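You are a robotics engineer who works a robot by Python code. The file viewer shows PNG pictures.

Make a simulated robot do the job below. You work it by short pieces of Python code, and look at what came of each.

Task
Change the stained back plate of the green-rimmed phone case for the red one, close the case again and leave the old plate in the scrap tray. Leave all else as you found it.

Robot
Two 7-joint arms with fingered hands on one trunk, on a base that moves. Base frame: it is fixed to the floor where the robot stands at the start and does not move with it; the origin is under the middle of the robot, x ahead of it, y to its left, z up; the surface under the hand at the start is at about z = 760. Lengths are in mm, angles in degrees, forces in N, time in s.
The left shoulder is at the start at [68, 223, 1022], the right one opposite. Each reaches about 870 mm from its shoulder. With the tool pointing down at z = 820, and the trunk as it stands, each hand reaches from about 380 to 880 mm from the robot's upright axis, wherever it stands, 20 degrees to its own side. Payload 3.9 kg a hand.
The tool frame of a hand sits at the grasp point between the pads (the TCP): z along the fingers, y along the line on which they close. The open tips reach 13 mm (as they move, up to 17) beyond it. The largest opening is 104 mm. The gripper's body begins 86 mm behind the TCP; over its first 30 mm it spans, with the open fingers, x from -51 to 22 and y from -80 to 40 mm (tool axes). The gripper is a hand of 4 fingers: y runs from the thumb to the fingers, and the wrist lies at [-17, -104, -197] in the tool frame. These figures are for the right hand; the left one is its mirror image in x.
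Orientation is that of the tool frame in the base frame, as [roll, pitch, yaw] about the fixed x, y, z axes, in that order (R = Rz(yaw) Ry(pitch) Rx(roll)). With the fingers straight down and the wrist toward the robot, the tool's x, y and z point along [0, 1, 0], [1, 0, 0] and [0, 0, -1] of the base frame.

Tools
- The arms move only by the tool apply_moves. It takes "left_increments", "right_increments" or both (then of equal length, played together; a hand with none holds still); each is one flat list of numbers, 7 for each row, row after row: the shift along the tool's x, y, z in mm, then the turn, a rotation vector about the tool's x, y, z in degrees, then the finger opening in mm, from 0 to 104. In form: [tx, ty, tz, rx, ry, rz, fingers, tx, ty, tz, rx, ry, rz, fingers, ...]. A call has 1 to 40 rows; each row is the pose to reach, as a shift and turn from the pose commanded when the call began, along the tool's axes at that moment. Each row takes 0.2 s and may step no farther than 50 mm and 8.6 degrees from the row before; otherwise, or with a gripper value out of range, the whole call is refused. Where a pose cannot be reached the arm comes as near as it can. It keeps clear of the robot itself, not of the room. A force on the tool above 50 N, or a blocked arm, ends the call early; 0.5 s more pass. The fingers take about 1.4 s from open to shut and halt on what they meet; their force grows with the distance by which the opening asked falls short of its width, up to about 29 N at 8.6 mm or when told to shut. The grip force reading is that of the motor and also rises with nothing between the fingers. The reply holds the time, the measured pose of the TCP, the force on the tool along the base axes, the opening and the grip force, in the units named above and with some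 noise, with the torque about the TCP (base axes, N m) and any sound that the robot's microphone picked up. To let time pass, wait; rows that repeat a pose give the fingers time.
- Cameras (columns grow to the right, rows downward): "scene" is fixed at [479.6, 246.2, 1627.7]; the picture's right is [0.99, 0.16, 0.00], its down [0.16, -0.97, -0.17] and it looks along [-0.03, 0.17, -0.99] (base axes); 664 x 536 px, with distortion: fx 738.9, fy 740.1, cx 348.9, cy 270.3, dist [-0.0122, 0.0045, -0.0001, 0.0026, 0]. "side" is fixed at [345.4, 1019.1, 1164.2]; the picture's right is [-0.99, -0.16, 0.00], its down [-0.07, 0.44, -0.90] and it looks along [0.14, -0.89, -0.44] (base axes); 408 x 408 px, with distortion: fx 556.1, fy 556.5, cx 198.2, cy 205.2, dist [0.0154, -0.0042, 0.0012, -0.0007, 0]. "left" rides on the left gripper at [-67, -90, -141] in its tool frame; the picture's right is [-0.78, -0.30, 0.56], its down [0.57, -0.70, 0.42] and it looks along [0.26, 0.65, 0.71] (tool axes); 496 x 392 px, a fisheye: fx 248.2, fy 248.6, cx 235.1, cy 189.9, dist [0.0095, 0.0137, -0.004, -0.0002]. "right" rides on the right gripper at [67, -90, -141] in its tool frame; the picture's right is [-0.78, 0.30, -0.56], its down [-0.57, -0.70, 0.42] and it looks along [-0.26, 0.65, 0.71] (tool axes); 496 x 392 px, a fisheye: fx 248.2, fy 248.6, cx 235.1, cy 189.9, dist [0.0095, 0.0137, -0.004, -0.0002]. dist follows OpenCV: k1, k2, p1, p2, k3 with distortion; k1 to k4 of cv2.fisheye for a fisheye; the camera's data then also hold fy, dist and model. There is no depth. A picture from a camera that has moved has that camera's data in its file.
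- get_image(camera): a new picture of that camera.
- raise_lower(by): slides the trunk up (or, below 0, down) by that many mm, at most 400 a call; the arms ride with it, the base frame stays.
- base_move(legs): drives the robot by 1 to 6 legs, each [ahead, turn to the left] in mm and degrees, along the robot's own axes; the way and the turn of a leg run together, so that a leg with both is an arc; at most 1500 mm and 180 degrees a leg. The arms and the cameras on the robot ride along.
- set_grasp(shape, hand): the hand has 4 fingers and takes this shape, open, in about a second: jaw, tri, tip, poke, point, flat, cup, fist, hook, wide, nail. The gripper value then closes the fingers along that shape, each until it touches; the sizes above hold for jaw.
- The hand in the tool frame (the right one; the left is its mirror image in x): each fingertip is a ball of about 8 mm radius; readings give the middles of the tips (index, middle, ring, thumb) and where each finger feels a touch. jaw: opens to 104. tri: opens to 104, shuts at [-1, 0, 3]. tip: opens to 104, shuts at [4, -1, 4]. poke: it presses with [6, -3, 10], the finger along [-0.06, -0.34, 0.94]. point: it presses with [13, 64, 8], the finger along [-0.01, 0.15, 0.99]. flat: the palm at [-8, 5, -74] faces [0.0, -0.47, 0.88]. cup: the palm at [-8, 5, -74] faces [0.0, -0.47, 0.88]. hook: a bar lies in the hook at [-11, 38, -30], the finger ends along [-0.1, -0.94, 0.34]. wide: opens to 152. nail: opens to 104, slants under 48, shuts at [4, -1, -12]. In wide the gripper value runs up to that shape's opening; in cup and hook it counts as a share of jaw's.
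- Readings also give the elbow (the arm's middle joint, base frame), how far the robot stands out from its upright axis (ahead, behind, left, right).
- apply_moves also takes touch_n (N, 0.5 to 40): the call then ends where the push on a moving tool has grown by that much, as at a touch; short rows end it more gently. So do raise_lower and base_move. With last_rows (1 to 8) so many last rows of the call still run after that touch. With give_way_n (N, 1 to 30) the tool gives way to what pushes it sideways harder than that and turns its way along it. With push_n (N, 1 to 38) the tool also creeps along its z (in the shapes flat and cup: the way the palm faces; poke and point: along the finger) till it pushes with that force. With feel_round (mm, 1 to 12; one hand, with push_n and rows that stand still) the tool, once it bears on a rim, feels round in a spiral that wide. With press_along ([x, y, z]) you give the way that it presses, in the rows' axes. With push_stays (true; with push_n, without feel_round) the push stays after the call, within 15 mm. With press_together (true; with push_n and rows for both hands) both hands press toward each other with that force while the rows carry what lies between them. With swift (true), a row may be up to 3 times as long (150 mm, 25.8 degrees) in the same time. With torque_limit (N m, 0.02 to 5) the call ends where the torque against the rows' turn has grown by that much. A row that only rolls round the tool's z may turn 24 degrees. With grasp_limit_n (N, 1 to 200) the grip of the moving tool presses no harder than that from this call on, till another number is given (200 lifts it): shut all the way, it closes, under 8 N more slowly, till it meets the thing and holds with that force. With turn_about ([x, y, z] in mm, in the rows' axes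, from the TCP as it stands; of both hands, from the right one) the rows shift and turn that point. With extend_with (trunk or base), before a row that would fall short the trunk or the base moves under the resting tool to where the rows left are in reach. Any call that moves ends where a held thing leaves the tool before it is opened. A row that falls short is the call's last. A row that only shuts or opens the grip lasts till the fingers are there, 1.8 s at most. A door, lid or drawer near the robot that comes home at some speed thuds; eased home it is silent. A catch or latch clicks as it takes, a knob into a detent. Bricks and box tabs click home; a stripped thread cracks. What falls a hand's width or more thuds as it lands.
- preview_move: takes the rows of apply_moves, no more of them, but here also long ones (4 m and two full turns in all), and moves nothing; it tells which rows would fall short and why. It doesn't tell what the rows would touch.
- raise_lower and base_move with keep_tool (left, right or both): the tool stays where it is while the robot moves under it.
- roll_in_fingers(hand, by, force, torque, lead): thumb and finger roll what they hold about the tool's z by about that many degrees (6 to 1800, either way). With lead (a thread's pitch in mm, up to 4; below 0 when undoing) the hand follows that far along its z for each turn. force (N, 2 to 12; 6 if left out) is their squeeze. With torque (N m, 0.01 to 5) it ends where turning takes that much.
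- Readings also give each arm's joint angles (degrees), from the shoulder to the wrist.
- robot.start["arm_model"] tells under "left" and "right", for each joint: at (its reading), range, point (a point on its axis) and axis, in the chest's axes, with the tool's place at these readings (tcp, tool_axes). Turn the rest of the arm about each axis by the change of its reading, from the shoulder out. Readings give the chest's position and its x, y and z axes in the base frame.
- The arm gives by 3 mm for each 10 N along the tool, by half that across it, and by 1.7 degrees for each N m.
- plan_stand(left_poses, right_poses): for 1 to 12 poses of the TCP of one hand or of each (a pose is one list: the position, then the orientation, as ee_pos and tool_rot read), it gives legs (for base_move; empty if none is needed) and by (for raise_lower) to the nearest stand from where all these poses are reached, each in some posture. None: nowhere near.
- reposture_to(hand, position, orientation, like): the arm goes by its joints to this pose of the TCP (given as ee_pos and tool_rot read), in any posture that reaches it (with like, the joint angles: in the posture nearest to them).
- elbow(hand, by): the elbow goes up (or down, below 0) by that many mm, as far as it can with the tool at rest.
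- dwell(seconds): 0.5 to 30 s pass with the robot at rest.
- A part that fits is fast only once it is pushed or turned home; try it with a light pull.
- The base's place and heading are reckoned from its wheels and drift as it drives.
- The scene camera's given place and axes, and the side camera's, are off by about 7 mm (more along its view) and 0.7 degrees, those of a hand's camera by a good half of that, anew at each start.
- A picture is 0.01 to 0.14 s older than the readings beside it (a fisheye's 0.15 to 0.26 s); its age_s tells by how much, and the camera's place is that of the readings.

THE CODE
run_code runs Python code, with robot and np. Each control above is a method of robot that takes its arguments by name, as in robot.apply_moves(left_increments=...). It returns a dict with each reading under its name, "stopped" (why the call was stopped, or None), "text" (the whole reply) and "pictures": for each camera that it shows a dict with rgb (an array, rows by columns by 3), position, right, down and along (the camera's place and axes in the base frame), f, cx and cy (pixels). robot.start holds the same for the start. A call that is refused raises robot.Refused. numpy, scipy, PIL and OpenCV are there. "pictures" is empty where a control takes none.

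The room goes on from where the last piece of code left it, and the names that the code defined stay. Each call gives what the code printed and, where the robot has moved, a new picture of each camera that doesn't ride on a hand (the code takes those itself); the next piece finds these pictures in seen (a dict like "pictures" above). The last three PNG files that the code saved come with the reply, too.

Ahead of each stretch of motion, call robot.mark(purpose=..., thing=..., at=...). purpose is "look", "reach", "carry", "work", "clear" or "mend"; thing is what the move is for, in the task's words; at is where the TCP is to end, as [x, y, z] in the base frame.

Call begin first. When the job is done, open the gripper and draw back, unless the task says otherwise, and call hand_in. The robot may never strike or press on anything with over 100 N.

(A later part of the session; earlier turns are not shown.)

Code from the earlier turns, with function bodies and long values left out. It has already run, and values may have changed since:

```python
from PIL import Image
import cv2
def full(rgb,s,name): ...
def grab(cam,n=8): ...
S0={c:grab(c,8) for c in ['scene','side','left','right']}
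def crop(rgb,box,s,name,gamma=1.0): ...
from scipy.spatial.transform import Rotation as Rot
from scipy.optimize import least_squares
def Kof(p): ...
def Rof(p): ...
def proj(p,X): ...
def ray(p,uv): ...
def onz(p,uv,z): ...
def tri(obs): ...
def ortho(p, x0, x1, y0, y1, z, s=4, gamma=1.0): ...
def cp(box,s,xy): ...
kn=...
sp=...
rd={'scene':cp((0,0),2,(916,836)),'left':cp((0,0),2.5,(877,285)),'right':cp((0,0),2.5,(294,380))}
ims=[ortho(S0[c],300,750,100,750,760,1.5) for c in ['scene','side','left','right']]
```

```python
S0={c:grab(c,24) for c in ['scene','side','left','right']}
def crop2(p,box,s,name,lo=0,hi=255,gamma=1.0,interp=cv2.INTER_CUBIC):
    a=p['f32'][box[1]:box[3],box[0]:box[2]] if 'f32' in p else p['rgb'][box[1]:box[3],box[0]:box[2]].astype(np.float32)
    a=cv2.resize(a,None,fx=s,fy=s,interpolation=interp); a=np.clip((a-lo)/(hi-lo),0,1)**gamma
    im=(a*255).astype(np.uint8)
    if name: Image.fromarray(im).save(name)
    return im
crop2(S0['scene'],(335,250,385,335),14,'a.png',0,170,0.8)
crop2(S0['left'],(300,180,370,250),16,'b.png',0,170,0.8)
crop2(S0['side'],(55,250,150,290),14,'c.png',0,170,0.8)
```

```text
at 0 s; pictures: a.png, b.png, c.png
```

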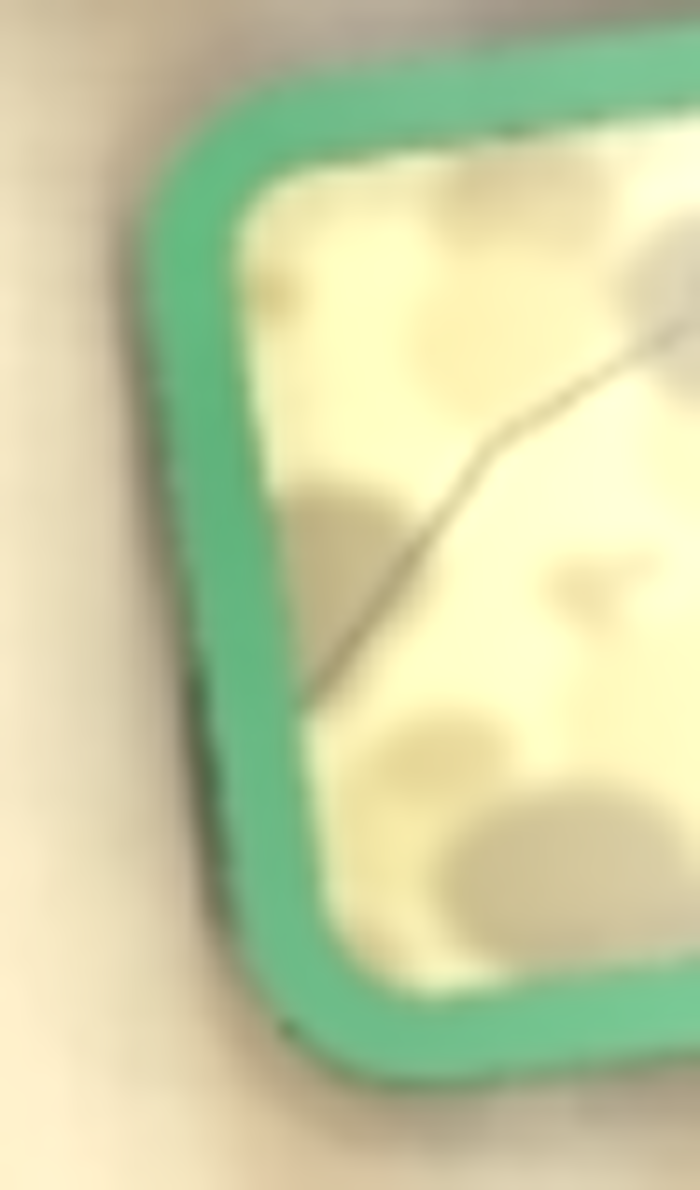

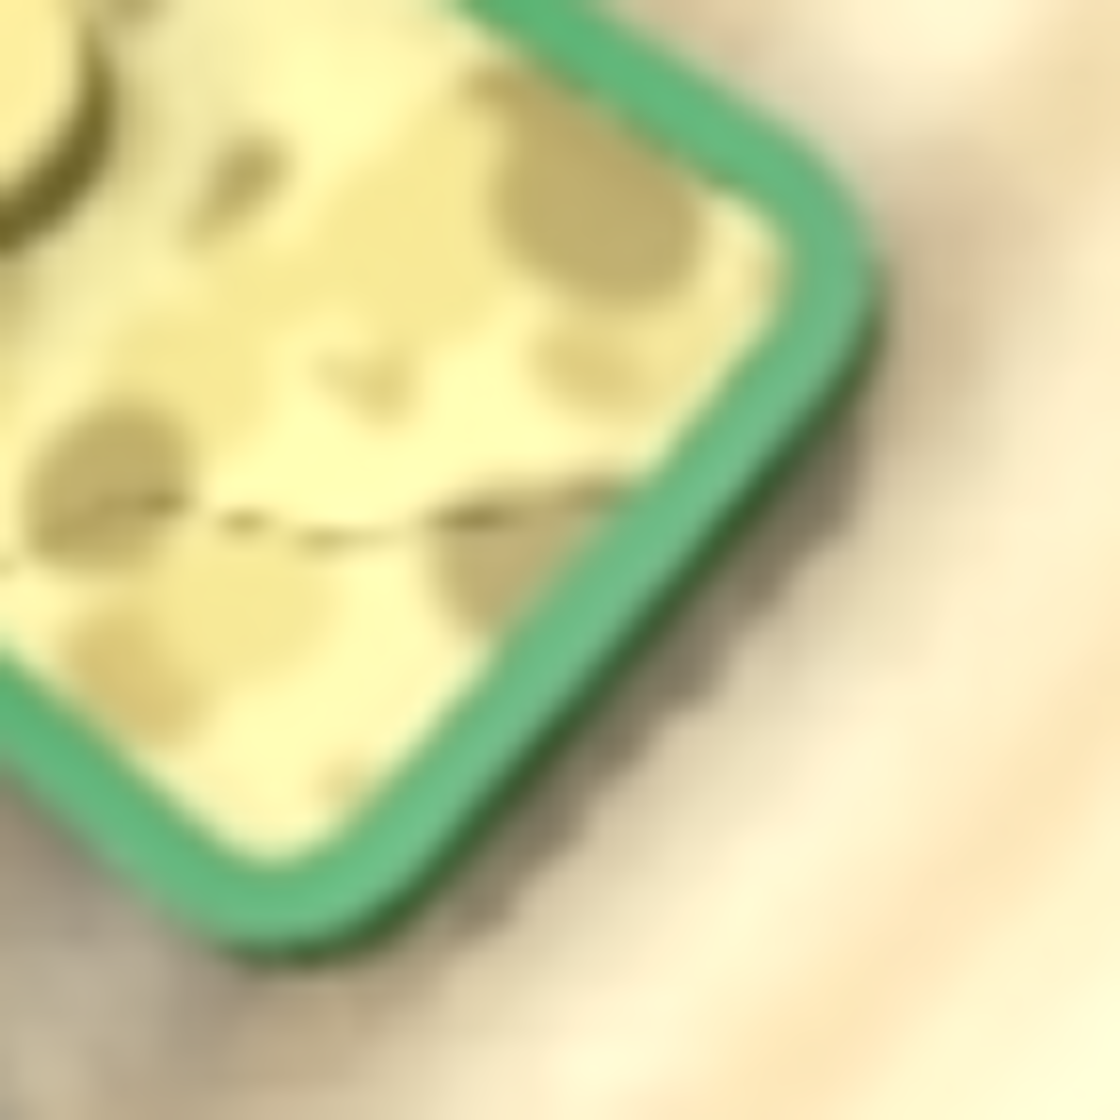

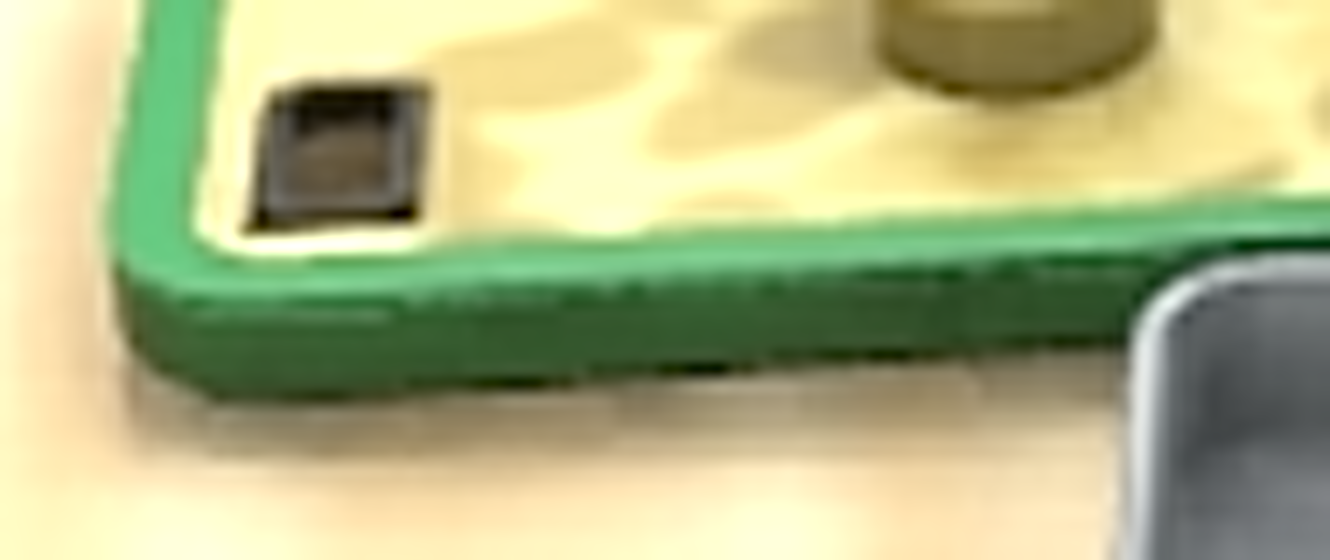

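```python
def blob(p,uv,r=4,sign=None):
    a=p['f32'] if 'f32' in p else p['rgb'].astype(np.float32)
    u,v=int(round(uv[0])),int(round(uv[1]))
    if u-r-3<0 or v-r-3<0 or u+r+4>a.shape[1] or v+r+4>a.shape[0]: return None,0
    w=a[v-r-3:v+r+4,u-r-3:u+r+4]
    bg=cv2.medianBlur(np.clip(a,0,255).astype(np.uint8),9)[v-r-3:v+r+4,u-r-3:u+r+4].astype(np.float32)
    d=np.linalg.norm(w-bg,axis=2)
    dd=d.copy(); dd[:3]=0;dd[-3:]=0;dd[:,:3]=0;dd[:,-3:]=0
    j,i=np.unravel_index(dd.argmax(),d.shape); m=d[j,i]
    ww=np.clip(d[j-3:j+4,i-3:i+4]-0.3*m,0,None); yy,xx=np.mgrid[-3:4,-3:4]
    return np.array([u-r-3+i+(ww*xx).sum()/ww.sum(),v-r-3+j+(ww*yy).sum()/ww.sum()]),m
specks={'red':(916,836),'w1':(666,911),'w2':(1160,713),'brown':(480,496),'g1':(741,185),'g2':(912,652),'d1':(1186,392)}
SP={}
for k,xy in specks.items():
    uv,m=blob(S0['scene'],cp((0,0),2,xy)); X=onz(S0['scene'],uv,760)[0]; SP[k]=X
    print(k,X,uv,round(m))
    for c in ['side','left','right']:
        q=proj(S0[c],X)[0]; b,m=blob(S0[c],q,5); print('    ',c,q,b,round(m))
```

```text
red [606.63 245.28 760.  ] [457.76 417.95] 153
     side [114.   209.79] [112.21 207.  ] 168
     left [351.44 114.28] [350.58 113.64] 85
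     right [115.87 151.38] [117.15 151.51] 87
w1 [471.02 181.25 760.  ] [332.6  455.09] 87
     side [202.74 198.62] [202.59 197.  ] 82
     left [435.13 140.57] [434.92 141.04] 62
     right [ 97.66 252.15] [ 98.5  252.45] 62
w2 [737.34 337.91 760.  ] [579.41 356.15] 81
     side [ 11.8  231.05] [  7.27 227.  ] 60
     left [278.11 108.75] [277.4  108.36] 28
     right [121.52  80.08] [122.92  79.96] 30
brown [322.01 401.67 760.  ] [239.75 247.99] 104
     side [290.78 278.72] [292.18 280.44] 26
     left [371.24 323.32] [367.89 325.49] 97
     right [-93.97 235.83] None 0
g1 [445.77 621.33 760.  ] [369.91  92.42] 88
     side [160.72 392.04] [154.63 390.41] 4
     left [208.65 310.07] [202.94 308.  ] 20
     right [-91.81  88.56] None 0
g2 [589.53 349.93 760.  ] [455.2  325.96] 52
     side [104.32 242.68] [108.99 238.37] 228
     left [309.28 155.31] [303.54 160.83] 32
     right [ 58.21 119.11] [ 58.95 119.18] 22
d1 [733.   532.75 760.  ] [592.83 195.91] 114
     side [-59.61 309.68] None 0
     left [207.59 165.57] [203.67 164.77] 34
     right [53.51 33.77] [55.22 33.27] 15
at 0 s; pictures: none, as the robot has not moved
```

```python
import inspect
print([m for m in dir(robot) if not m.startswith('_')])
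L=[[515,385,840,180,0,106.5],[540,392,780,180,0,106.5],[400,505,790,180,0,106.5],[418,690,770,180,0,108.5]]
Rr=[[560,398,772,180,0,196.5],[560,398,830,180,0,196.5],[610,200,850,180,0,196.5]]
for l,r in [(L,None),(None,Rr),(L,Rr)]:
    kw={}
    if l: kw['left_poses']=l
    if r: kw['right_poses']=r
    try: print(robot.plan_stand(**kw))
    except Exception as e: print('ERR',e)
print(robot.start['text'])
```

```text
['Refused', 'start']
{'stopped': None, 'text': 'legs: []\nby: 0.0', 'legs': [], 'by': 0.0, 'pictures': {}}
{'stopped': None, 'text': 'legs: [[0.0, 63.4], [167.7, 0.0], [0.0, -48.4]]\nby: 0.0', 'legs': [[0.0, 63.4], [167.7, 0.0], [0.0, -48.4]], 'by': 0.0, 'pictures': {}}
{'stopped': None, 'text': 'legs: [[0.0, 63.4], [167.7, 0.0], [0.0, -33.4]]\nby: 0.0', 'legs': [[0.0, 63.4], [167.7, 0.0], [0.0, -33.4]], 'by': 0.0, 'pictures': {}}
time: 0.0
left_ee_pos: [416.9, 440.7, 949.8]
left_tool_rot: [-180.0, 0.0, 90.0]
left_contact_force: [0.7, 0.8, 0.3]
left_wrist_torque: [-0.01, 0.0, 0.03]
left_grip_width: 103.9
left_grip_force: 0.1
left_shape: jaw
left_fingertips: [[-12.1, 59.6, 3.0], [11.4, 60.1, 4.1], [33.9, 60.7, 0.5], [-0.1, -60.2, 0.9]]
left_joint angles: [-4.5, 58.7, 41.9, 133.0, 71.2, -102.5, 18.9]
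left_elbow: [71.0, 479.7, 888.9]
right_ee_pos: [493.2, 97.7, 931.3]
right_tool_rot: [180.0, 0.1, 90.0]
right_contact_force: [1.2, 0.5, -0.5]
right_wrist_torque: [-0.02, 0.01, -0.06]
right_grip_width: 103.6
right_grip_force: 0.0
right_shape: jaw
right_fingertips: [[12.0, 59.4, 2.9], [-10.8, 60.0, 4.0], [-35.0, 58.8, -0.1], [-0.1, -59.6, 0.6]]
right_joint angles: [99.0, 35.7, -67.5, 96.7, -112.0, 91.3, -99.5]
right_elbow: [369.2, -261.7, 1120.2]
trunk travel left (down, up): [-475.0, 465.0]
robot x, y, heading: [2.4, 1.2, 0.1]
stands out: [570.0, 235.0, 554.0, 320.0]
chest position: [0.5, 0.5, 1022.0]
chest axes: [[1.0, 0.0, -0.0001], [0.0, 1.0, -0.0002], [0.0001, 0.0002, 1.0]]
at 0 s; pictures: scene, side
```

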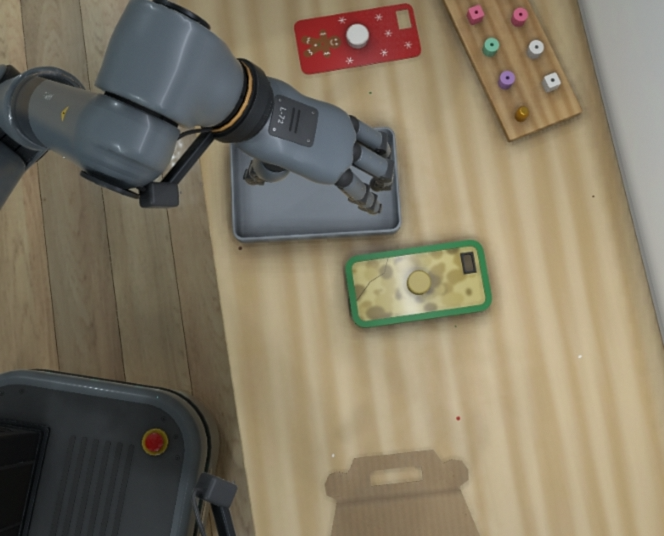

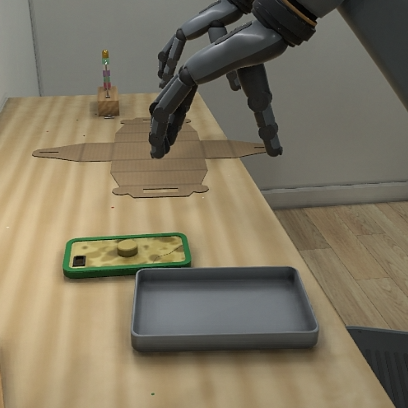

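```python
def adj(p,d):
    q=dict(p); R=Rof(p); R2=(Rot.from_rotvec(np.radians(d[3:])).as_matrix()@R)
    q['right'],q['down'],q['along']=R2; q['position']=p['position']+R.T@d[:3]; return q
OBS=[]
def addo(name,cam,uv,r=2,sig=0.3,refine=True):
    b=blob(S0[cam],uv,r)[0] if refine else np.array(uv,float)
    OBS.append((name,cam,b,sig))
for n,d in {'red':{'scene':(457.8,418),'side':(112.2,207),'left':(350.6,113.6),'right':(117.2,151.5)},
 'w1':{'scene':(332.6,455),'side':(202.6,197),'left':(435,141),'right':(98.5,252.5)},
 'w2':{'scene':(579.4,356),'side':(7.3,227),'left':(277.4,108.4),'right':(123,80)},
 'brown':{'scene':(239.8,248),'left':(367.9,325.5)},
 'g1':{'scene':(370,92.4),'side':(152.5,393.7),'left':(203.3,309)},
 'g2':{'scene':(455,326),'right':(59,119)},
 'd1':{'scene':(592.8,196),'right':(55.2,33.3)}}.items():
    for c,uv in d.items(): addo('T'+n,c,uv,1)
for c in kn: addo('knob',c,kn[c],sig=0.5,refine=False); addo('spot',c,sp[c],sig=0.35,refine=False)
# snowflakes on red plate
for n,(a,b) in {'s1':((373,121),(421,797)),'s2':((592,102),(428,760)),'s3':((417,363),(479,836)),'s4':((623,316),(449,790))}.items():
    pass
def BA(OBS,views,prior,ztab=760,zs=3):
    names=sorted({o[0] for o in OBS}); cams=list(prior)
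    X0=[]
    for n in names:
        ob=[(views[o[1]],o[2]) for o in OBS if o[0]==n]
        X0.append(onz(ob[0][0],ob[0][1],ztab)[0] if n[0]=='T' else tri(ob)[0])
    x0=np.r_[np.zeros(6*len(cams)),np.ravel(X0),ztab]
    def un(x): return {c:x[6*i:6*i+6] for i,c in enumerate(cams)},dict(zip(names,x[6*len(cams):-1].reshape(-1,3))),x[-1]
    def res(x):
        D,X,z=un(x); V={k:adj(v,D[k.split('#')[0]]) for k,v in views.items()}
        r=[(proj(V[c],X[n])[0]-uv)/s for n,c,uv,s in OBS]
        r+=[D[c]/prior[c] for c in cams]; r+=[[(X[n][2]-z)/0.3] for n in names if n[0]=='T']; r+=[[(z-ztab)/zs]]
        return np.concatenate(r)
    s=least_squares(res,x0,loss='soft_l1'); return un(s.x)+(s.fun,)
prior={'scene':np.array([4,4,7,.4,.4,.4]),'side':np.array([4,4,7,.4,.4,.4]),'left':np.array([2.3,2.3,4,.25,.25,.25]),'right':np.array([2.3,2.3,4,.25,.25,.25])}
D,X,zt,f=BA(OBS,S0,prior)
print(D,X,zt,sep='\n')
for o,r in zip(OBS,f[:2*len(OBS)].reshape(-1,2)): print(o[0],o[1],r*o[3])
C0={c:adj(S0[c],D[c]) for c in S0}
ims=[ortho(C0[c],440,640,320,465,775.5,3.2) for c in ['scene','side','left','right']]
Image.fromarray(np.vstack([np.hstack(ims[:2]),np.hstack(ims[2:])])).save('a.png')
ims=[ortho(C0[c],320,520,620,765,762,3.2) for c in ['scene','left']]
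Image.fromarray(np.hstack(ims)).save('b.png')
```

```text
{'scene': array([ 0.08,  0.9 , -8.79, -0.14, -0.21, -0.37]), 'side': array([ 0.91,  3.06,  7.8 , -0.09,  0.13,  0.61]), 'left': array([ 1.08,  2.46,  2.35, -0.35, -0.12,  0.72]), 'right': array([ 1.24, -2.3 , -1.22,  0.04, -0.02, -0.06])}
{'Tbrown': array([323.72, 403.97, 761.07]), 'Td1': array([739.86, 533.99, 761.11]), 'Tg1': array([450.93, 625.47, 761.19]), 'Tg2': array([593.22, 350.32, 761.02]), 'Tred': array([609.98, 244.55, 761.1 ]), 'Tw1': array([472.76, 180.94, 761.06]), 'Tw2': array([742.62, 337.26, 761.02]), 'knob': array([541.89, 392.39, 782.86]), 'spot': array([602.35, 391.98, 772.39])}
761.0808196876993
Tred scene [-0.   -0.02]
Tred side [-0.19 -0.08]
Tred left [0.16 0.12]
Tred right [-0.02  0.02]
Tw1 scene [ 0.03 -0.02]
Tw1 side [-0.02 -0.06]
Tw1 left [0.01 0.  ]
Tw1 right [-0.02  0.04]
Tw2 scene [-0.03 -0.11]
Tw2 side [0.06 0.01]
Tw2 left [-0.19 -0.7 ]
Tw2 right [0.05 0.15]
Tbrown scene [-0.24  0.21]
Tbrown left [-0.5  -0.05]
Tg1 scene [ 0.51 -0.05]
Tg1 side [-0. -0.]
Tg1 left [0.92 1.22]
Tg2 scene [-0.23 -0.08]
Tg2 right [ 0.35 -0.19]
Td1 scene [0.06 0.02]
Td1 right [-0.11  0.1 ]
knob scene [-0.27  0.22]
spot scene [0.25 0.  ]
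knob side [-0.13  0.26]
spot side [0.25 0.05]
knob left [-0.18 -0.5 ]
spot left [0.13 0.03]
knob right [-0.3  -0.05]
spot right [-0.06 -0.13]
at 0 s; pictures: a.png, b.png
```

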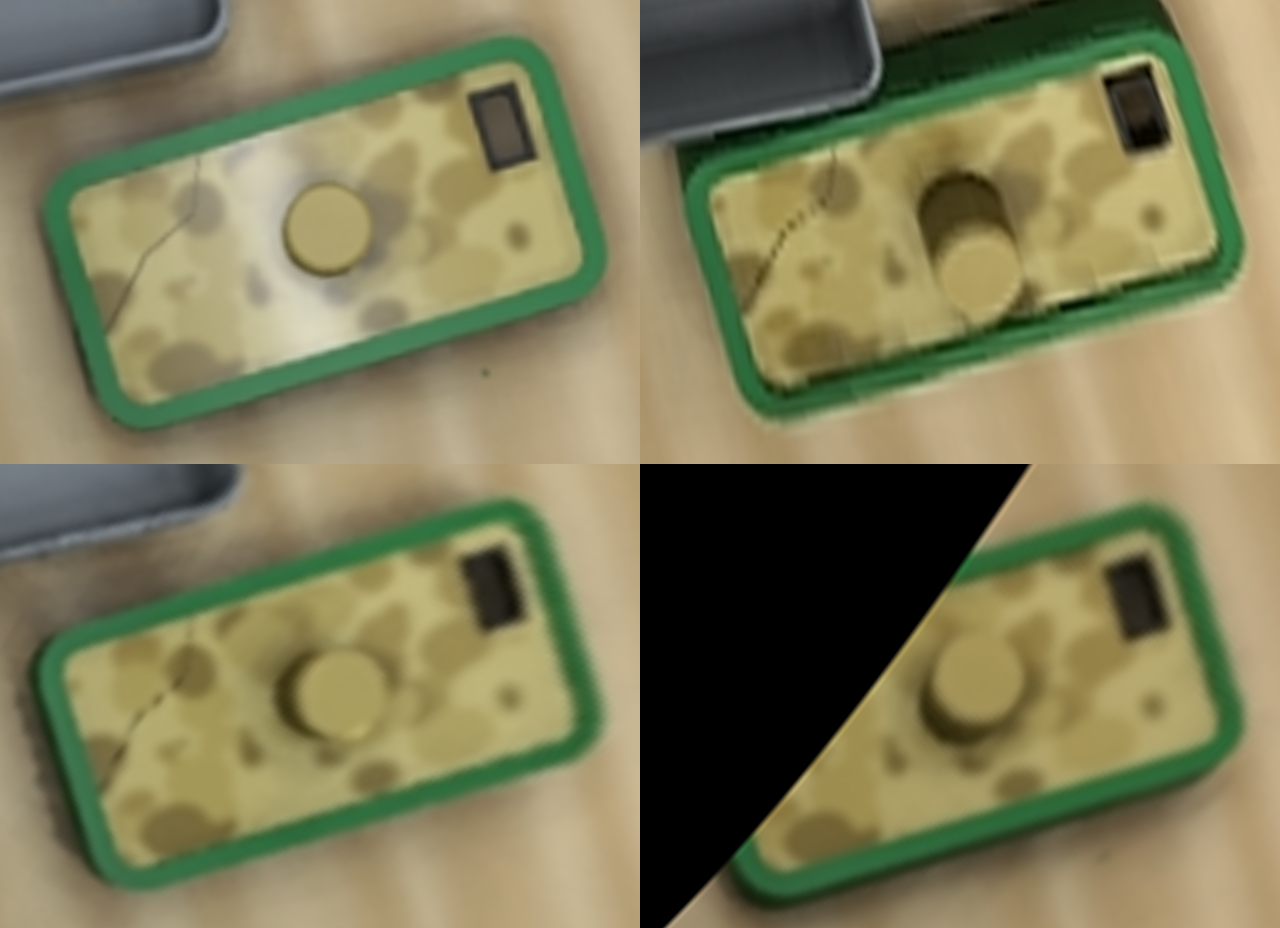

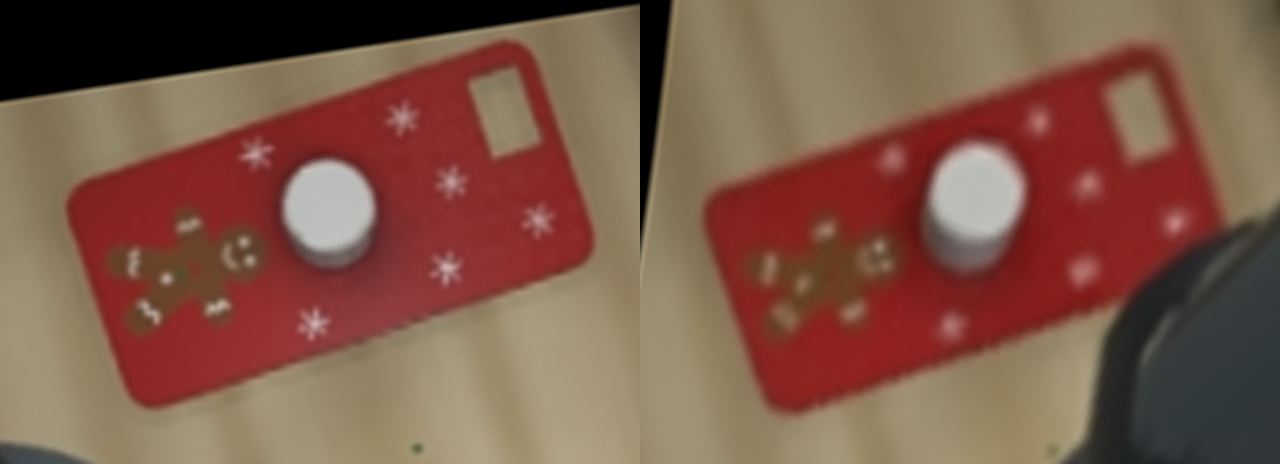

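```python
from scipy.ndimage import map_coordinates, gaussian_filter1d
def rr(Lh,Wh,r,step=2.0):
    pts=[];ns=[]
    for s in (1,-1):
        for t in np.linspace(-1,1,60): pts.append((t*(Lh-r),s*Wh)); ns.append((0,s))
        for t in np.linspace(-1,1,26): pts.append((s*Lh,t*(Wh-r))); ns.append((s,0))
    for sx in (1,-1):
        for sy in (1,-1):
            for a in np.radians(np.linspace(15,75,5)):
                pts.append((sx*(Lh-r+r*np.cos(a)),sy*(Wh-r+r*np.sin(a)))); ns.append((sx*np.cos(a),sy*np.sin(a)))
    return np.array(pts),np.array(ns)
def R2(a): a=np.radians(a); return np.array([[np.cos(a),-np.sin(a)],[np.sin(a),np.cos(a)]])
def sdf(q,Lh,Wh,r):
    d=np.abs(q)-[Lh-r,Wh-r]; return np.linalg.norm(np.maximum(d,0),axis=1)+np.minimum(d.max(1),0)-r
def feat(p,kind):
    a=p['f32'] if 'f32' in p else p['rgb'].astype(np.float32)
    if kind=='green': return a[...,1]-a[...,0]
    if kind=='red': return a[...,0]-a[...,1]
    if kind=='lum': return a@np.array([.3,.59,.11])
    if kind=='dark': return -a@np.array([.3,.59,.11])
    if kind=='R': return -a[...,0]
    if kind=='G': return -a[...,1]
def edges(p,F,par,z,w=3.0,sgn=1,thr=8,mask=None):
    cx,cy,a,Lh,Wh,r=par; pts,ns=rr(Lh,Wh,r); out=[]
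    ts=np.arange(-w,w+.01,0.1)
    for q,n in zip(pts,ns):
        if mask and not mask(q,n): continue
        XY=(q+ts[:,None]*n)@R2(a).T+[cx,cy]; uv=proj(p,np.c_[XY,np.full(len(ts),z)])
        if uv.min()<1 or uv[:,0].max()>F.shape[1]-2 or uv[:,1].max()>F.shape[0]-2: continue
        v=map_coordinates(F,[uv[:,1],uv[:,0]],order=1); g=-sgn*np.gradient(gaussian_filter1d(v,5,mode='nearest'),0.1)
        i=g.argmax()
        if g[i]>thr and 3<i<len(ts)-4:
            ww=np.clip(g-0.5*g[i],0,None); ww[np.abs(ts-ts[i])>2]=0
            out.append((ww@XY)/ww.sum())
    return np.array(out)
def fitrr(p,kind,par,z,free=(0,1,2,3,4,5),sgn=1,thr=6,mask=None,ws=(4,2.5,2.5)):
    par=np.array(par,float); F=feat(p,kind); free=list(free)
    for w in ws:
        E=edges(p,F,par,z,w,sgn,thr,mask)
        def res(x):
            q=par.copy(); q[free]=x; return sdf((E-q[:2])@R2(q[2]),*q[3:])
        s=least_squares(res,par[free],loss='cauchy',f_scale=0.3); par[free]=s.x
    return par,len(E),round(float(np.median(np.abs(s.fun))),2)
print('rim out',fitrr(C0['scene'],'R',[542,392,16.5,83,42,14],774.5))
print('rim in',fitrr(C0['scene'],'R',[542,392,16.5,75,34,6],774.5,sgn=-1))
print('rim in L',fitrr(C0['left'],'R',[542,392,16.5,75,34,6],774.5,sgn=-1))
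print('red',fitrr(C0['scene'],'G',[423,695,18.7,77,37,8],762.5))
print('red L',fitrr(C0['left'],'G',[423,695,18.7,77,37,8],762.5))
print('knob',fitrr(C0['scene'],'lum',[423,697,18.7,14,14,14],773,free=(0,1)))
print('hole',fitrr(C0['scene'],'G',[478,730,18.7,8,12.5,.5],762.5,free=(0,1,3,4),sgn=-1))
print('cam',fitrr(C0['scene'],'dark',[597,425,16.5,8,12.5,.5],772.5,free=(0,1,3,4)))
# tray corners
for n,a,b in [('near-right',(474,478),(880,803)),('far-right',(797,461),(415,808)),('far-left',(783,260),(400,1000))]:
    print(n,tri([(C0['scene'],cp((0,0),2,a)),(C0['side'],cp((0,0),3,b))]))
print(onz(C0['side'],cp((0,0),3,(948,992)),785))
# heights from side camera
def vheight(p,xy,uv):
    zs=np.arange(750,800,.1); q=proj(p,np.c_[np.tile(xy,(len(zs),1)),zs]); return zs[np.argmin(np.abs(q[:,1]-uv))]
u=np.array([np.cos(np.radians(16.3)),np.sin(np.radians(16.3))]); v=np.array([-u[1],u[0]])
e=np.array([542,392.3])+50*u+42*v
zs=np.arange(754,782,1.); q=proj(C0['side'],np.c_[np.tile(e,(len(zs),1)),zs])
for z,uv in zip(zs,q): print(z,[int(map_coordinates(C0['side']['f32'][...,k],[[uv[1]],[uv[0]]],order=1)[0]) for k in range(3)])
```

```text
rim out (array([540.66, 391.61,  16.79,  84.5 ,  44.18,  18.86]), 186, 0.18)
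rim in (array([541.71, 392.51,  16.81,  75.23,  35.38,   8.32]), 192, 0.09)
rim in L (array([540.39, 393.02,  16.94,  75.16,  35.54,   8.87]), 192, 0.12)
red (array([423.23, 694.6 ,  18.64,  77.15,  37.64,  10.38]), 192, 0.08)
red L (array([421.71, 692.88,  19.16,  77.22,  37.26,  10.82]), 180, 0.15)
knob (array([423.1 , 695.23,  18.7 ,  14.  ,  14.  ,  14.  ]), 192, 0.1)
hole (array([477.58, 729.79,  18.7 ,   8.01,  12.77,   0.5 ]), 192, 0.1)
cam (array([597.3 , 426.13,  16.5 ,   7.84,  12.83,   0.5 ]), 192, 0.08)
near-right (array([322.23, 410.62, 783.24]), [array([-0.2, -0. ]), array([-0.2,  0. ])])
far-right (array([510.38, 449.77, 784.11]), [array([ 0.6, -0.1]), array([0.6, 0. ])])
far-left (array([483.79, 571.16, 785.8 ]), [array([ 0.1, -0. ]), array([0.1, 0. ])])
[[297.24 532.74 785.  ]]
754.0 [130, 112, 79]
755.0 [118, 102, 72]
756.0 [105, 91, 62]
757.0 [95, 82, 55]
758.0 [87, 75, 51]
759.0 [81, 71, 48]
760.0 [74, 66, 45]
761.0 [65, 62, 42]
762.0 [36, 39, 19]
763.0 [21, 31, 10]
764.0 [26, 42, 19]
765.0 [25, 44, 20]
766.0 [24, 45, 20]
767.0 [24, 46, 20]
768.0 [24, 47, 20]
769.0 [23, 47, 20]
770.0 [22, 48, 20]
771.0 [30, 61, 30]
772.0 [39, 77, 43]
773.0 [48, 95, 56]
774.0 [62, 116, 73]
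775.0 [70, 126, 79]
776.0 [70, 122, 73]
777.0 [86, 123, 73]
778.0 [109, 128, 77]
779.0 [137, 138, 86]
780.0 [149, 140, 87]
781.0 [155, 140, 86]
at 0 s; pictures: none, as the robot has not moved
```

```python
AM=robot.start['arm_model']
def fk(hand,q):
    m=AM[hand]; pts=np.array(m['point'],float); ax=np.array(m['axis'],float); ax/=np.linalg.norm(ax,axis=1)[:,None]
    R=np.eye(3); t=np.zeros(3); P_=[]
    for i in range(7):
        P_.append(R@pts[i]+t)
        Ri=Rot.from_rotvec(ax[i]*np.radians(q[i]-m['at'][i])).as_matrix()
        t=t+R@(pts[i]-Ri@pts[i]); R=R@Ri
    return R@np.array(m['tcp'])+t, R@np.array(m['tool_axes']).T, np.array(P_)
def RPY(o): return Rot.from_euler('xyz',o,degrees=True).as_matrix()
def ik(hand,p,R,q0,w=0.02):
    rg=np.array(AM[hand]['range']); q0=np.clip(q0,rg[:,0]+1,rg[:,1]-1)
    def res(q):
        a,b,_=fk(hand,q); return np.r_[a-p,Rot.from_matrix(b@R.T).as_rotvec()*200,w*(q-q0),0.01*(q-rg.mean(1))]
    s=least_squares(res,q0,bounds=(rg[:,0],rg[:,1])); return s.x,np.linalg.norm(s.fun[:6])
def stand(ahead,turn):
    a=np.radians(turn); r=ahead/a; return np.array([r*np.sin(a),r*(1-np.cos(a)),1022.]),Rot.from_euler('z',turn,degrees=True).as_matrix()
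def tochest(st,p,o): return st[1].T@(np.array(p,float)-st[0]), st[1].T@RPY(o)
def track(hand,st,poses,q0):
    q=np.array(q0,float); p0,R0,_=fk(hand,q)
    for ps in poses:
        p1,R1=tochest(st,ps[:3],ps[3:]); rv=Rot.from_matrix(R1@R0.T).as_rotvec()
        for t in np.linspace(0,1,7)[1:]:
            q,e=ik(hand,p0+(p1-p0)*t,Rot.from_rotvec(rv*t).as_matrix()@R0,q,0.05)
        P_=fk(hand,q)[2]; W=P_@st[1].T+st[0]
        print('  ',hand,ps,np.round(q),'err %.1f'%e,'elbow',np.round(W[3]),'wrist',np.round(W[5])); p0,R0=p1,R1
Lp=[[515,385,785,180,0,106.8],[541,392,780,180,0,106.8],[403,492,775,180,0,101.8],[423,695,770,180,0,108.7]]
Lp2=[[541,392,780,180,0,136.8],[403,492,775,180,0,131.8],[423,695,770,180,0,138.7]]
Rp=[[560,398,772,180,0,196.8],[610,230,830,180,0,196.8]]
for leg in [(1,35),(100,30),(100,40),(150,35)]:
    st=stand(*leg); print(leg,st[0])
    track('left',st,Lp+Lp2,AM['left']['at']); track('right',st,Rp,AM['right']['at'])
```

```text
(1, 35) [   0.94    0.3  1022.  ]
   left [515, 385, 785, 180, 0, 106.8] [ 48.  28. -44.  97.  32. -79.  40.] err 0.0 elbow [ 83. 431. 871.] wrist [410. 371. 982.]
   left [541, 392, 780, 180, 0, 106.8] [ 51.  24. -43.  89.  31. -77.  37.] err 0.0 elbow [104. 417. 874.] wrist [436. 378. 977.]
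   left [403, 492, 775, 180, 0, 101.8] [ 31.  44. -27. 111.  44. -75.  22.] err 0.0 elbow [-34. 464. 857.] wrist [297. 487. 972.]
   left [423, 695, 770, 180, 0, 108.7] [ 48.  43. -25.  67.  55. -65.  -1.] err 0.0 elbow [ 32. 481. 912.] wrist [319. 677. 967.]
   left [541, 392, 780, 180, 0, 136.8] [ 51.  13. -41.  83.  11. -91.  62.] err 0.0 elbow [132. 374. 860.] wrist [457. 327. 977.]
   left [403, 492, 775, 180, 0, 131.8] [ 29.  30. -27. 110.  16. -91.  46.] err 0.0 elbow [  2. 419. 815.] wrist [314. 435. 972.]
   left [423, 695, 770, 180, 0, 138.7] [ 45.  34. -20.  71.  25. -73.  32.] err 0.0 elbow [ 49. 456. 879.] wrist [341. 628. 967.]
   right [560, 398, 772, 180, 0, 196.8] [ 101.   42. -112.   79.  -90.   17. -172.] err 97.1 elbow [ 467.  -36. 1113.] wrist [486. 259. 941.]
   right [610, 230, 830, 180, 0, 196.8] [ 124.   43. -147.   75. -164.  -47.  -84.] err 1.0 elbow [ 427.  -48. 1210.] wrist [ 657.  134. 1026.]
(100, 30) [  95.49   25.59 1022.  ]
   left [515, 385, 785, 180, 0, 106.8] [ 31.  43. -38. 125.  30. -86.  47.] err 0.0 elbow [107. 482. 847.] wrist [410. 371. 982.]
   left [541, 392, 780, 180, 0, 106.8] [ 33.  40. -38. 119.  29. -85.  45.] err 0.0 elbow [126. 476. 846.] wrist [436. 378. 977.]
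   left [403, 492, 775, 180, 0, 101.8] [  4.  59. -11. 134.  47. -73.  27.] err 0.0 elbow [-40. 488. 872.] wrist [297. 487. 972.]
   left [423, 695, 770, 180, 0, 108.7] [ 19.  61. -10.  97.  60. -66.   6.] err 0.0 elbow [ 13. 517. 899.] wrist [319. 677. 967.]
   left [541, 392, 780, 180, 0, 136.8] [  35.   29.  -41.  114.   12. -103.   69.] err 0.0 elbow [164. 440. 826.] wrist [457. 327. 977.]
   left [403, 492, 775, 180, 0, 131.8] [  7.  45. -18. 134.  20. -93.  52.] err 0.0 elbow [  1. 457. 818.] wrist [314. 435. 972.]
   left [423, 695, 770, 180, 0, 138.7] [ 19.  49.  -8. 101.  31. -79.  37.] err 0.0 elbow [ 39. 492. 853.] wrist [341. 628. 967.]
   right [560, 398, 772, 180, 0, 196.8] [ 100.   39. -105.   87.  -90.   23. -172.] err 69.8 elbow [ 553.  -33. 1109.] wrist [521. 270. 953.]
   right [610, 230, 830, 180, 0, 196.8] [ 125.   63. -133.  113.  -90.   10. -172.] err 89.8 elbow [ 518. -151. 1212.] wrist [543. 112. 995.]
(100, 40) [  92.07   33.51 1022.  ]
   left [515, 385, 785, 180, 0, 106.8] [ 42.  32. -47. 116.  30. -85.  45.] err 0.0 elbow [101. 472. 852.] wrist [410. 371. 982.]
   left [541, 392, 780, 180, 0, 106.8] [ 44.  28. -47. 109.  29. -83.  43.] err 0.0 elbow [120. 463. 852.] wrist [436. 378. 977.]
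   left [403, 492, 775, 180, 0, 101.8] [ 22.  51. -28. 127.  44. -75.  26.] err 0.0 elbow [-36. 490. 860.] wrist [297. 487. 972.]
   left [423, 695, 770, 180, 0, 108.7] [ 36.  51. -25.  90.  57. -67.   6.] err 0.0 elbow [ 14. 516. 896.] wrist [319. 677. 967.]
   left [541, 392, 780, 180, 0, 136.8] [  44.   18.  -49.  104.   12. -100.   67.] err 0.0 elbow [154. 425. 835.] wrist [457. 327. 977.]
   left [403, 492, 775, 180, 0, 131.8] [ 21.  37. -31. 127.  18. -94.  51.] err 0.0 elbow [  4. 452. 811.] wrist [314. 435. 972.]
   left [423, 695, 770, 180, 0, 138.7] [ 33.  40. -21.  93.  29. -79.  37.] err 0.0 elbow [ 39. 490. 855.] wrist [341. 628. 967.]
   right [560, 398, 772, 180, 0, 196.8] [ 100.   54. -109.   95.  -90.   23. -172.] err 60.4 elbow [ 575.  -20. 1121.] wrist [531. 277. 956.]
   right [610, 230, 830, 180, 0, 196.8] [ 133.   76. -147.  119.  -93.   11. -172.] err 87.0 elbow [ 527. -140. 1216.] wrist [547. 121. 996.]
(150, 35) [ 140.84   44.41 1022.  ]
   left [515, 385, 785, 180, 0, 106.8] [ 24.  29. -36. 129.  20. -94.  38.] err 0.0 elbow [124. 446. 796.] wrist [410. 371. 982.]
   left [541, 392, 780, 180, 0, 106.8] [ 28.  29. -37. 124.  21. -91.  38.] err 0.0 elbow [141. 451. 804.] wrist [436. 378. 977.]
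   left [403, 492, 775, 180, 0, 101.8] [  1.  46. -10. 139.  41. -82.  19.] err 0.0 elbow [-18. 456. 820.] wrist [297. 487. 972.]
   left [423, 695, 770, 180, 0, 108.7] [ 17.  52.  -5. 104.  55. -73.   3.] err 0.0 elbow [ 29. 508. 862.] wrist [319. 677. 967.]
   left [541, 392, 780, 180, 0, 136.8] [  31.   22.  -43.  119.    5. -107.   65.] err 0.0 elbow [175. 429. 799.] wrist [457. 327. 977.]
   left [403, 492, 775, 180, 0, 131.8] [  5.  38. -20. 139.  14. -96.  46.] err 0.0 elbow [ 15. 436. 792.] wrist [314. 435. 972.]
   left [423, 695, 770, 180, 0, 138.7] [ 17.  43.  -7. 107.  28. -83.  34.] err 0.0 elbow [ 52. 486. 829.] wrist [341. 628. 967.]
   right [560, 398, 772, 180, 0, 196.8] [  98.   48. -103.   96.  -90.   26. -172.] err 48.2 elbow [ 615.  -19. 1111.] wrist [547. 281. 961.]
   right [610, 230, 830, 180, 0, 196.8] [ 132.   71. -141.  123.  -90.   11. -172.] err 74.8 elbow [ 562. -142. 1223.] wrist [ 562.  120. 1002.]
at 0 s; pictures: none, as the robot has not moved
```

```python
st0=(np.array([0.5,0.5,1022.]),np.eye(3))
print('yaw17');track('left',st0,[[556,397,830,180,0,16.8],[556,397,773,180,0,16.8],[590,280,773,180,0,16.8],[541,392,780,180,0,76.8],[403,492,775,180,0,71.8],[423,695,770,180,0,78.7]],AM['left']['at'])
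print('yaw197');track('left',st0,[[556,397,830,180,0,196.8],[556,397,773,180,0,196.8],[560,520,773,180,0,196.8],[541,392,780,180,0,136.8],[403,492,775,180,0,131.8],[423,695,770,180,0,138.7]],AM['left']['at'])
print('right');track('right',st0,[[450,335,830,180,0,126.8],[450,335,781,180,0,126.8],[445,352,781,180,0,106.8]],AM['right']['at'])
STATE=dict(robot.start)
def cur(hand): return np.array(STATE[hand+'_ee_pos'],float),RPY(STATE[hand+'_tool_rot'])
def rowof(p0,R0,p,R,g): return list(R0.T@(np.array(p)-p0))+list(np.degrees(Rot.from_matrix(R0.T@R).as_rotvec()))+[g]
def Rz(yaw): return RPY([180,0,yaw])
p0,R0=cur('left')
seq=[([556,397,830],16.8),([556,397,773],16.8),([556,397,820],16.8),([590,280,773],16.8),([541,392,780],76.8),([403,492,800],71.8),([423,695,770],78.7),([541,392,780],76.8)]
rows=sum([rowof(p0,R0,p,Rz(y),104) for p,y in seq],[])
print(robot.preview_move(left_increments=[float(a) for a in rows])['text'])
p0,R0=cur('right')
rows=sum([rowof(p0,R0,p,Rz(y),104) for p,y in [([450,335,830],126.8),([450,335,781],126.8)]],[])
print(robot.preview_move(right_increments=[float(a) for a in rows])['text'])
```

```text
yaw17
   left [556, 397, 830, 180, 0, 16.8] [  29.   54.    5.   87.   89. -103.  -56.] err 0.0 elbow [217. 447. 900.] wrist [ 542.  502. 1027.]
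   left [556, 397, 773, 180, 0, 16.8] [ 25.  52.   3.  86.  87. -98. -61.] err 0.0 elbow [206. 442. 881.] wrist [542. 502. 970.]
   left [590, 280, 773, 180, 0, 16.8] [ 31.  45.  -7.  92.  81. -92. -48.] err 0.0 elbow [239. 410. 868.] wrist [576. 385. 970.]
   left [541, 392, 780, 180, 0, 76.8] [  4.  49.   8. 116.  53. -79.   4.] err 0.0 elbow [120. 443. 838.] wrist [443. 432. 977.]
   left [403, 492, 775, 180, 0, 71.8] [-20.  45.  36. 123.  70. -83. -19.] err 0.0 elbow [ -0. 438. 838.] wrist [309. 541. 972.]
   left [423, 695, 770, 180, 0, 78.7] [ -2.  60.  37.  76.  75. -83. -42.] err 0.0 elbow [ 86. 482. 891.] wrist [324. 732. 967.]
yaw197
   left [556, 397, 830, 180, 0, 196.8] [  66.   74.  -67.  103.   71. -115.  146.] err 0.1 elbow [ 258.  456. 1043.] wrist [ 570.  292. 1027.]
   left [556, 397, 773, 180, 0, 196.8] [  55.   69.  -61.  100.   63. -114.  146.] err 0.0 elbow [258. 453. 997.] wrist [570. 292. 970.]
   left [560, 520, 773, 180, 0, 196.8] [  46.   74.  -52.   88.   55. -106.  128.] err 0.0 elbow [228. 472. 990.] wrist [574. 415. 970.]
   left [541, 392, 780, 180, 0, 136.8] [ 30.  88. -43. 123.  44. -80.  98.] err 0.0 elbow [ 156.  503. 1018.] wrist [457. 327. 977.]
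   left [403, 492, 775, 180, 0, 131.8] [ 21. 134. -64. 138.  36. -34. 112.] err 0.0 elbow [  52.  450. 1204.] wrist [314. 435. 972.]
   left [423, 695, 770, 180, 0, 138.7] [ 17. 121. -61. 102.  67. -24.  77.] err 0.1 elbow [  77.  484. 1151.] wrist [341. 628. 967.]
right
   right [450, 335, 830, 180, 0, 126.8] [ 102.   -2.  -77.   59. -110.   62. -128.] err 0.0 elbow [ 346.  -79. 1070.] wrist [ 376.  259. 1027.]
   right [450, 335, 781, 180, 0, 126.8] [ 103.   -4.  -85.   58. -107.   55. -125.] err 0.0 elbow [ 342.  -70. 1065.] wrist [376. 259. 978.]
   right [445, 352, 781, 180, 0, 106.8] [ 111.  -15.  -89.   45. -103.   63. -106.] err 0.0 elbow [ 304.  -20. 1073.] wrist [350. 306. 978.]
every row is in reach
left fingertips at the last pose, as now bent (base frame): [[595.0, 367.0, 778.0], [601.0, 389.0, 777.0], [607.0, 412.0, 781.0], [482.0, 406.0, 780.0]]
every row is in reach
right fingertips at the last pose, as now bent (base frame): [[490.0, 379.0, 779.0], [504.0, 361.0, 778.0], [518.0, 341.0, 782.0], [402.0, 298.0, 781.0]]
at 0 s; pictures: scene, side
```

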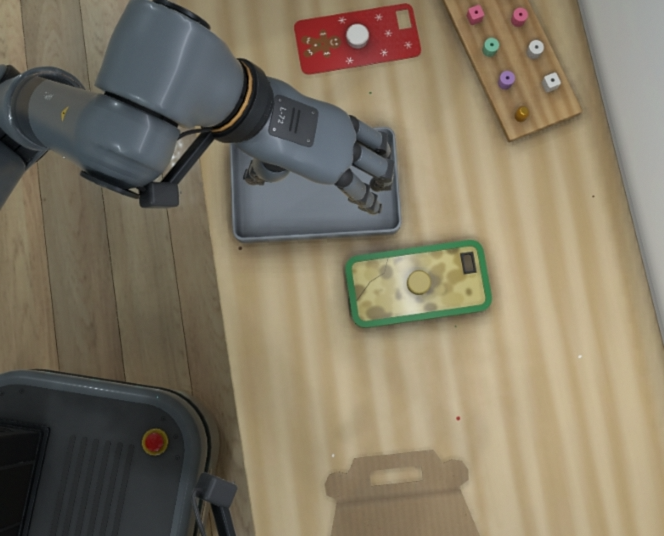

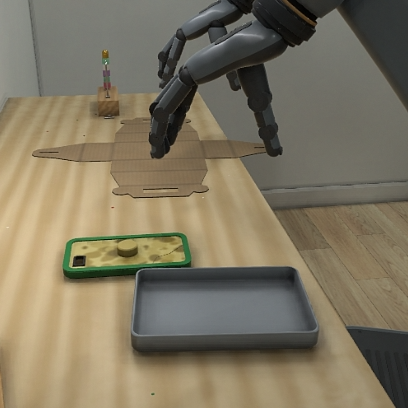

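```python
def grab(cam,n=8):
    ps=[robot.get_image(camera=cam)['pictures'][cam] for i in range(n)]
    p=dict(ps[-1]); p['f32']=np.mean([q['rgb'].astype(np.float32) for q in ps],0); p['rgb']=np.clip(p['f32'],0,255).astype(np.uint8)
    for k in ('position','right','down','along'): p[k]=np.mean([q[k] for q in ps],0)
    p['psd']=np.std([q['position'] for q in ps],0); p['asd']=np.degrees(np.std([q['along'] for q in ps],0))
    return p
S0['left']=grab('left',16); print(S0['left']['position'],S0['left']['psd'],S0['left']['asd'])
S0['right']=grab('right',16)
LOG=[]
def upd(r,show=('left',)):
    for k,v in r.items():
        if k not in('pictures',): STATE[k]=v
    LOG.append(r)
    ls=[l for l in r['text'].split('\n') if not any(l.startswith(s) for s in ('trunk','robot x','stands','chest'))]
    ls=[l for l in ls if not ((l.startswith('right_') and 'right' not in show) or (l.startswith('left_') and 'left' not in show))]
    print('\n'.join(ls)); return r
from scipy.interpolate import PchipInterpolator
def path(hand,wps,step=35,rstep=7,base=None,g0=None,ease=True):
    # wps: list of (pos, yaw or R, opening); smooth curve through them
    p0,R0=base if base is not None else cur(hand)
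    g0=STATE[hand+'_grip_width'] if g0 is None else g0
    V=[np.r_[np.zeros(6),min(g0,104)]]
    for p,R,g in wps:
        R=Rz(R) if np.isscalar(R) else R
        V.append(np.array(rowof(p0,R0,p,R,g)))
    V=np.array(V); d=np.diff(V,axis=0)
    seg=np.maximum(np.maximum(np.linalg.norm(d[:,:3],axis=1)/step,np.linalg.norm(d[:,3:6],axis=1)/rstep),1e-3)
    s=np.r_[0,np.cumsum(seg)]; f=PchipInterpolator(s,V,axis=0)
    n=max(1,int(np.ceil(s[-1])))
    while True:
        t=np.arange(1,n+1)/n
        if ease and n>3: t=0.5*t+0.5*(0.5-0.5*np.cos(np.pi*t))
        rows=f(t*s[-1]); dd=np.diff(np.vstack([V[0],rows]),axis=0)
        if np.linalg.norm(dd[:,:3],axis=1).max()<=min(49,step*1.35) and np.linalg.norm(dd[:,3:6],axis=1).max()<=8.4: break
        n+=1
    rows[:,6]=np.clip(rows[:,6],0,104)
    return [float(a) for a in rows.ravel()]
def move(hand,wps,step=35,rstep=7,base=None,g0=None,ease=True,**kw):
    rows=path(hand,wps,step,rstep,base,g0,ease)
    return upd(robot.apply_moves(**{hand+'_increments':rows},**kw),(hand,))
CA=16.8; CC=np.array([541.3,392.5]); u=R2(CA)[:,0]; v=R2(CA)[:,1]
def cs(a,b,z): return np.r_[CC+a*u+b*v,z]
robot.mark(purpose='reach',thing='green rim of the phone case',at=[float(a) for a in cs(12,0,774)])
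upd(robot.set_grasp(shape='tri',hand='left'))
move('left',[(cs(12,0,815),CA,100)])
V1=grab('left',8); full(V1['rgb'],2.5,'a.png')
```

```text
[ 326.7  372.8 1089.8] [0. 0. 0.] [0. 0. 0.]
time: 0.9
left_ee_pos: [416.8, 440.7, 949.7]
left_tool_rot: [-180.0, 0.0, 90.0]
left_contact_force: [0.4, -1.0, -1.0]
left_wrist_torque: [0.02, 0.0, -0.03]
left_grip_width: 104.0
left_grip_force: 0.0
left_shape: tri
left_fingertips: [[-12.1, 59.6, 3.0], [11.4, 60.1, 4.1], [29.2, -8.1, -49.3], [-0.1, -60.2, 0.9]]
left_joint angles: [-4.5, 58.7, 41.9, 133.1, 71.2, -102.5, 18.9]
left_elbow: [71.0, 479.7, 888.9]
time: 3.9
left_ee_pos: [552.9, 396.6, 816.1]
left_tool_rot: [179.8, 0.0, 16.9]
left_contact_force: [-0.2, -0.1, 1.3]
left_wrist_torque: [-0.01, -0.02, -0.03]
left_grip_width: 94.4
left_grip_force: 0.0
left_shape: tri
left_fingertips: [[-11.5, 55.9, 4.1], [11.1, 58.1, 3.6], [30.8, -7.7, -54.3], [-0.1, -58.1, 0.1]]
left_joint angles: [26.6, 58.0, 2.0, 88.3, 92.9, -98.3, -57.0]
left_elbow: [202.8, 456.5, 906.3]
left joints allow a turn about the tool's z of: [120.0, -140.0]
at 4 s; pictures: scene, side, a.png
```

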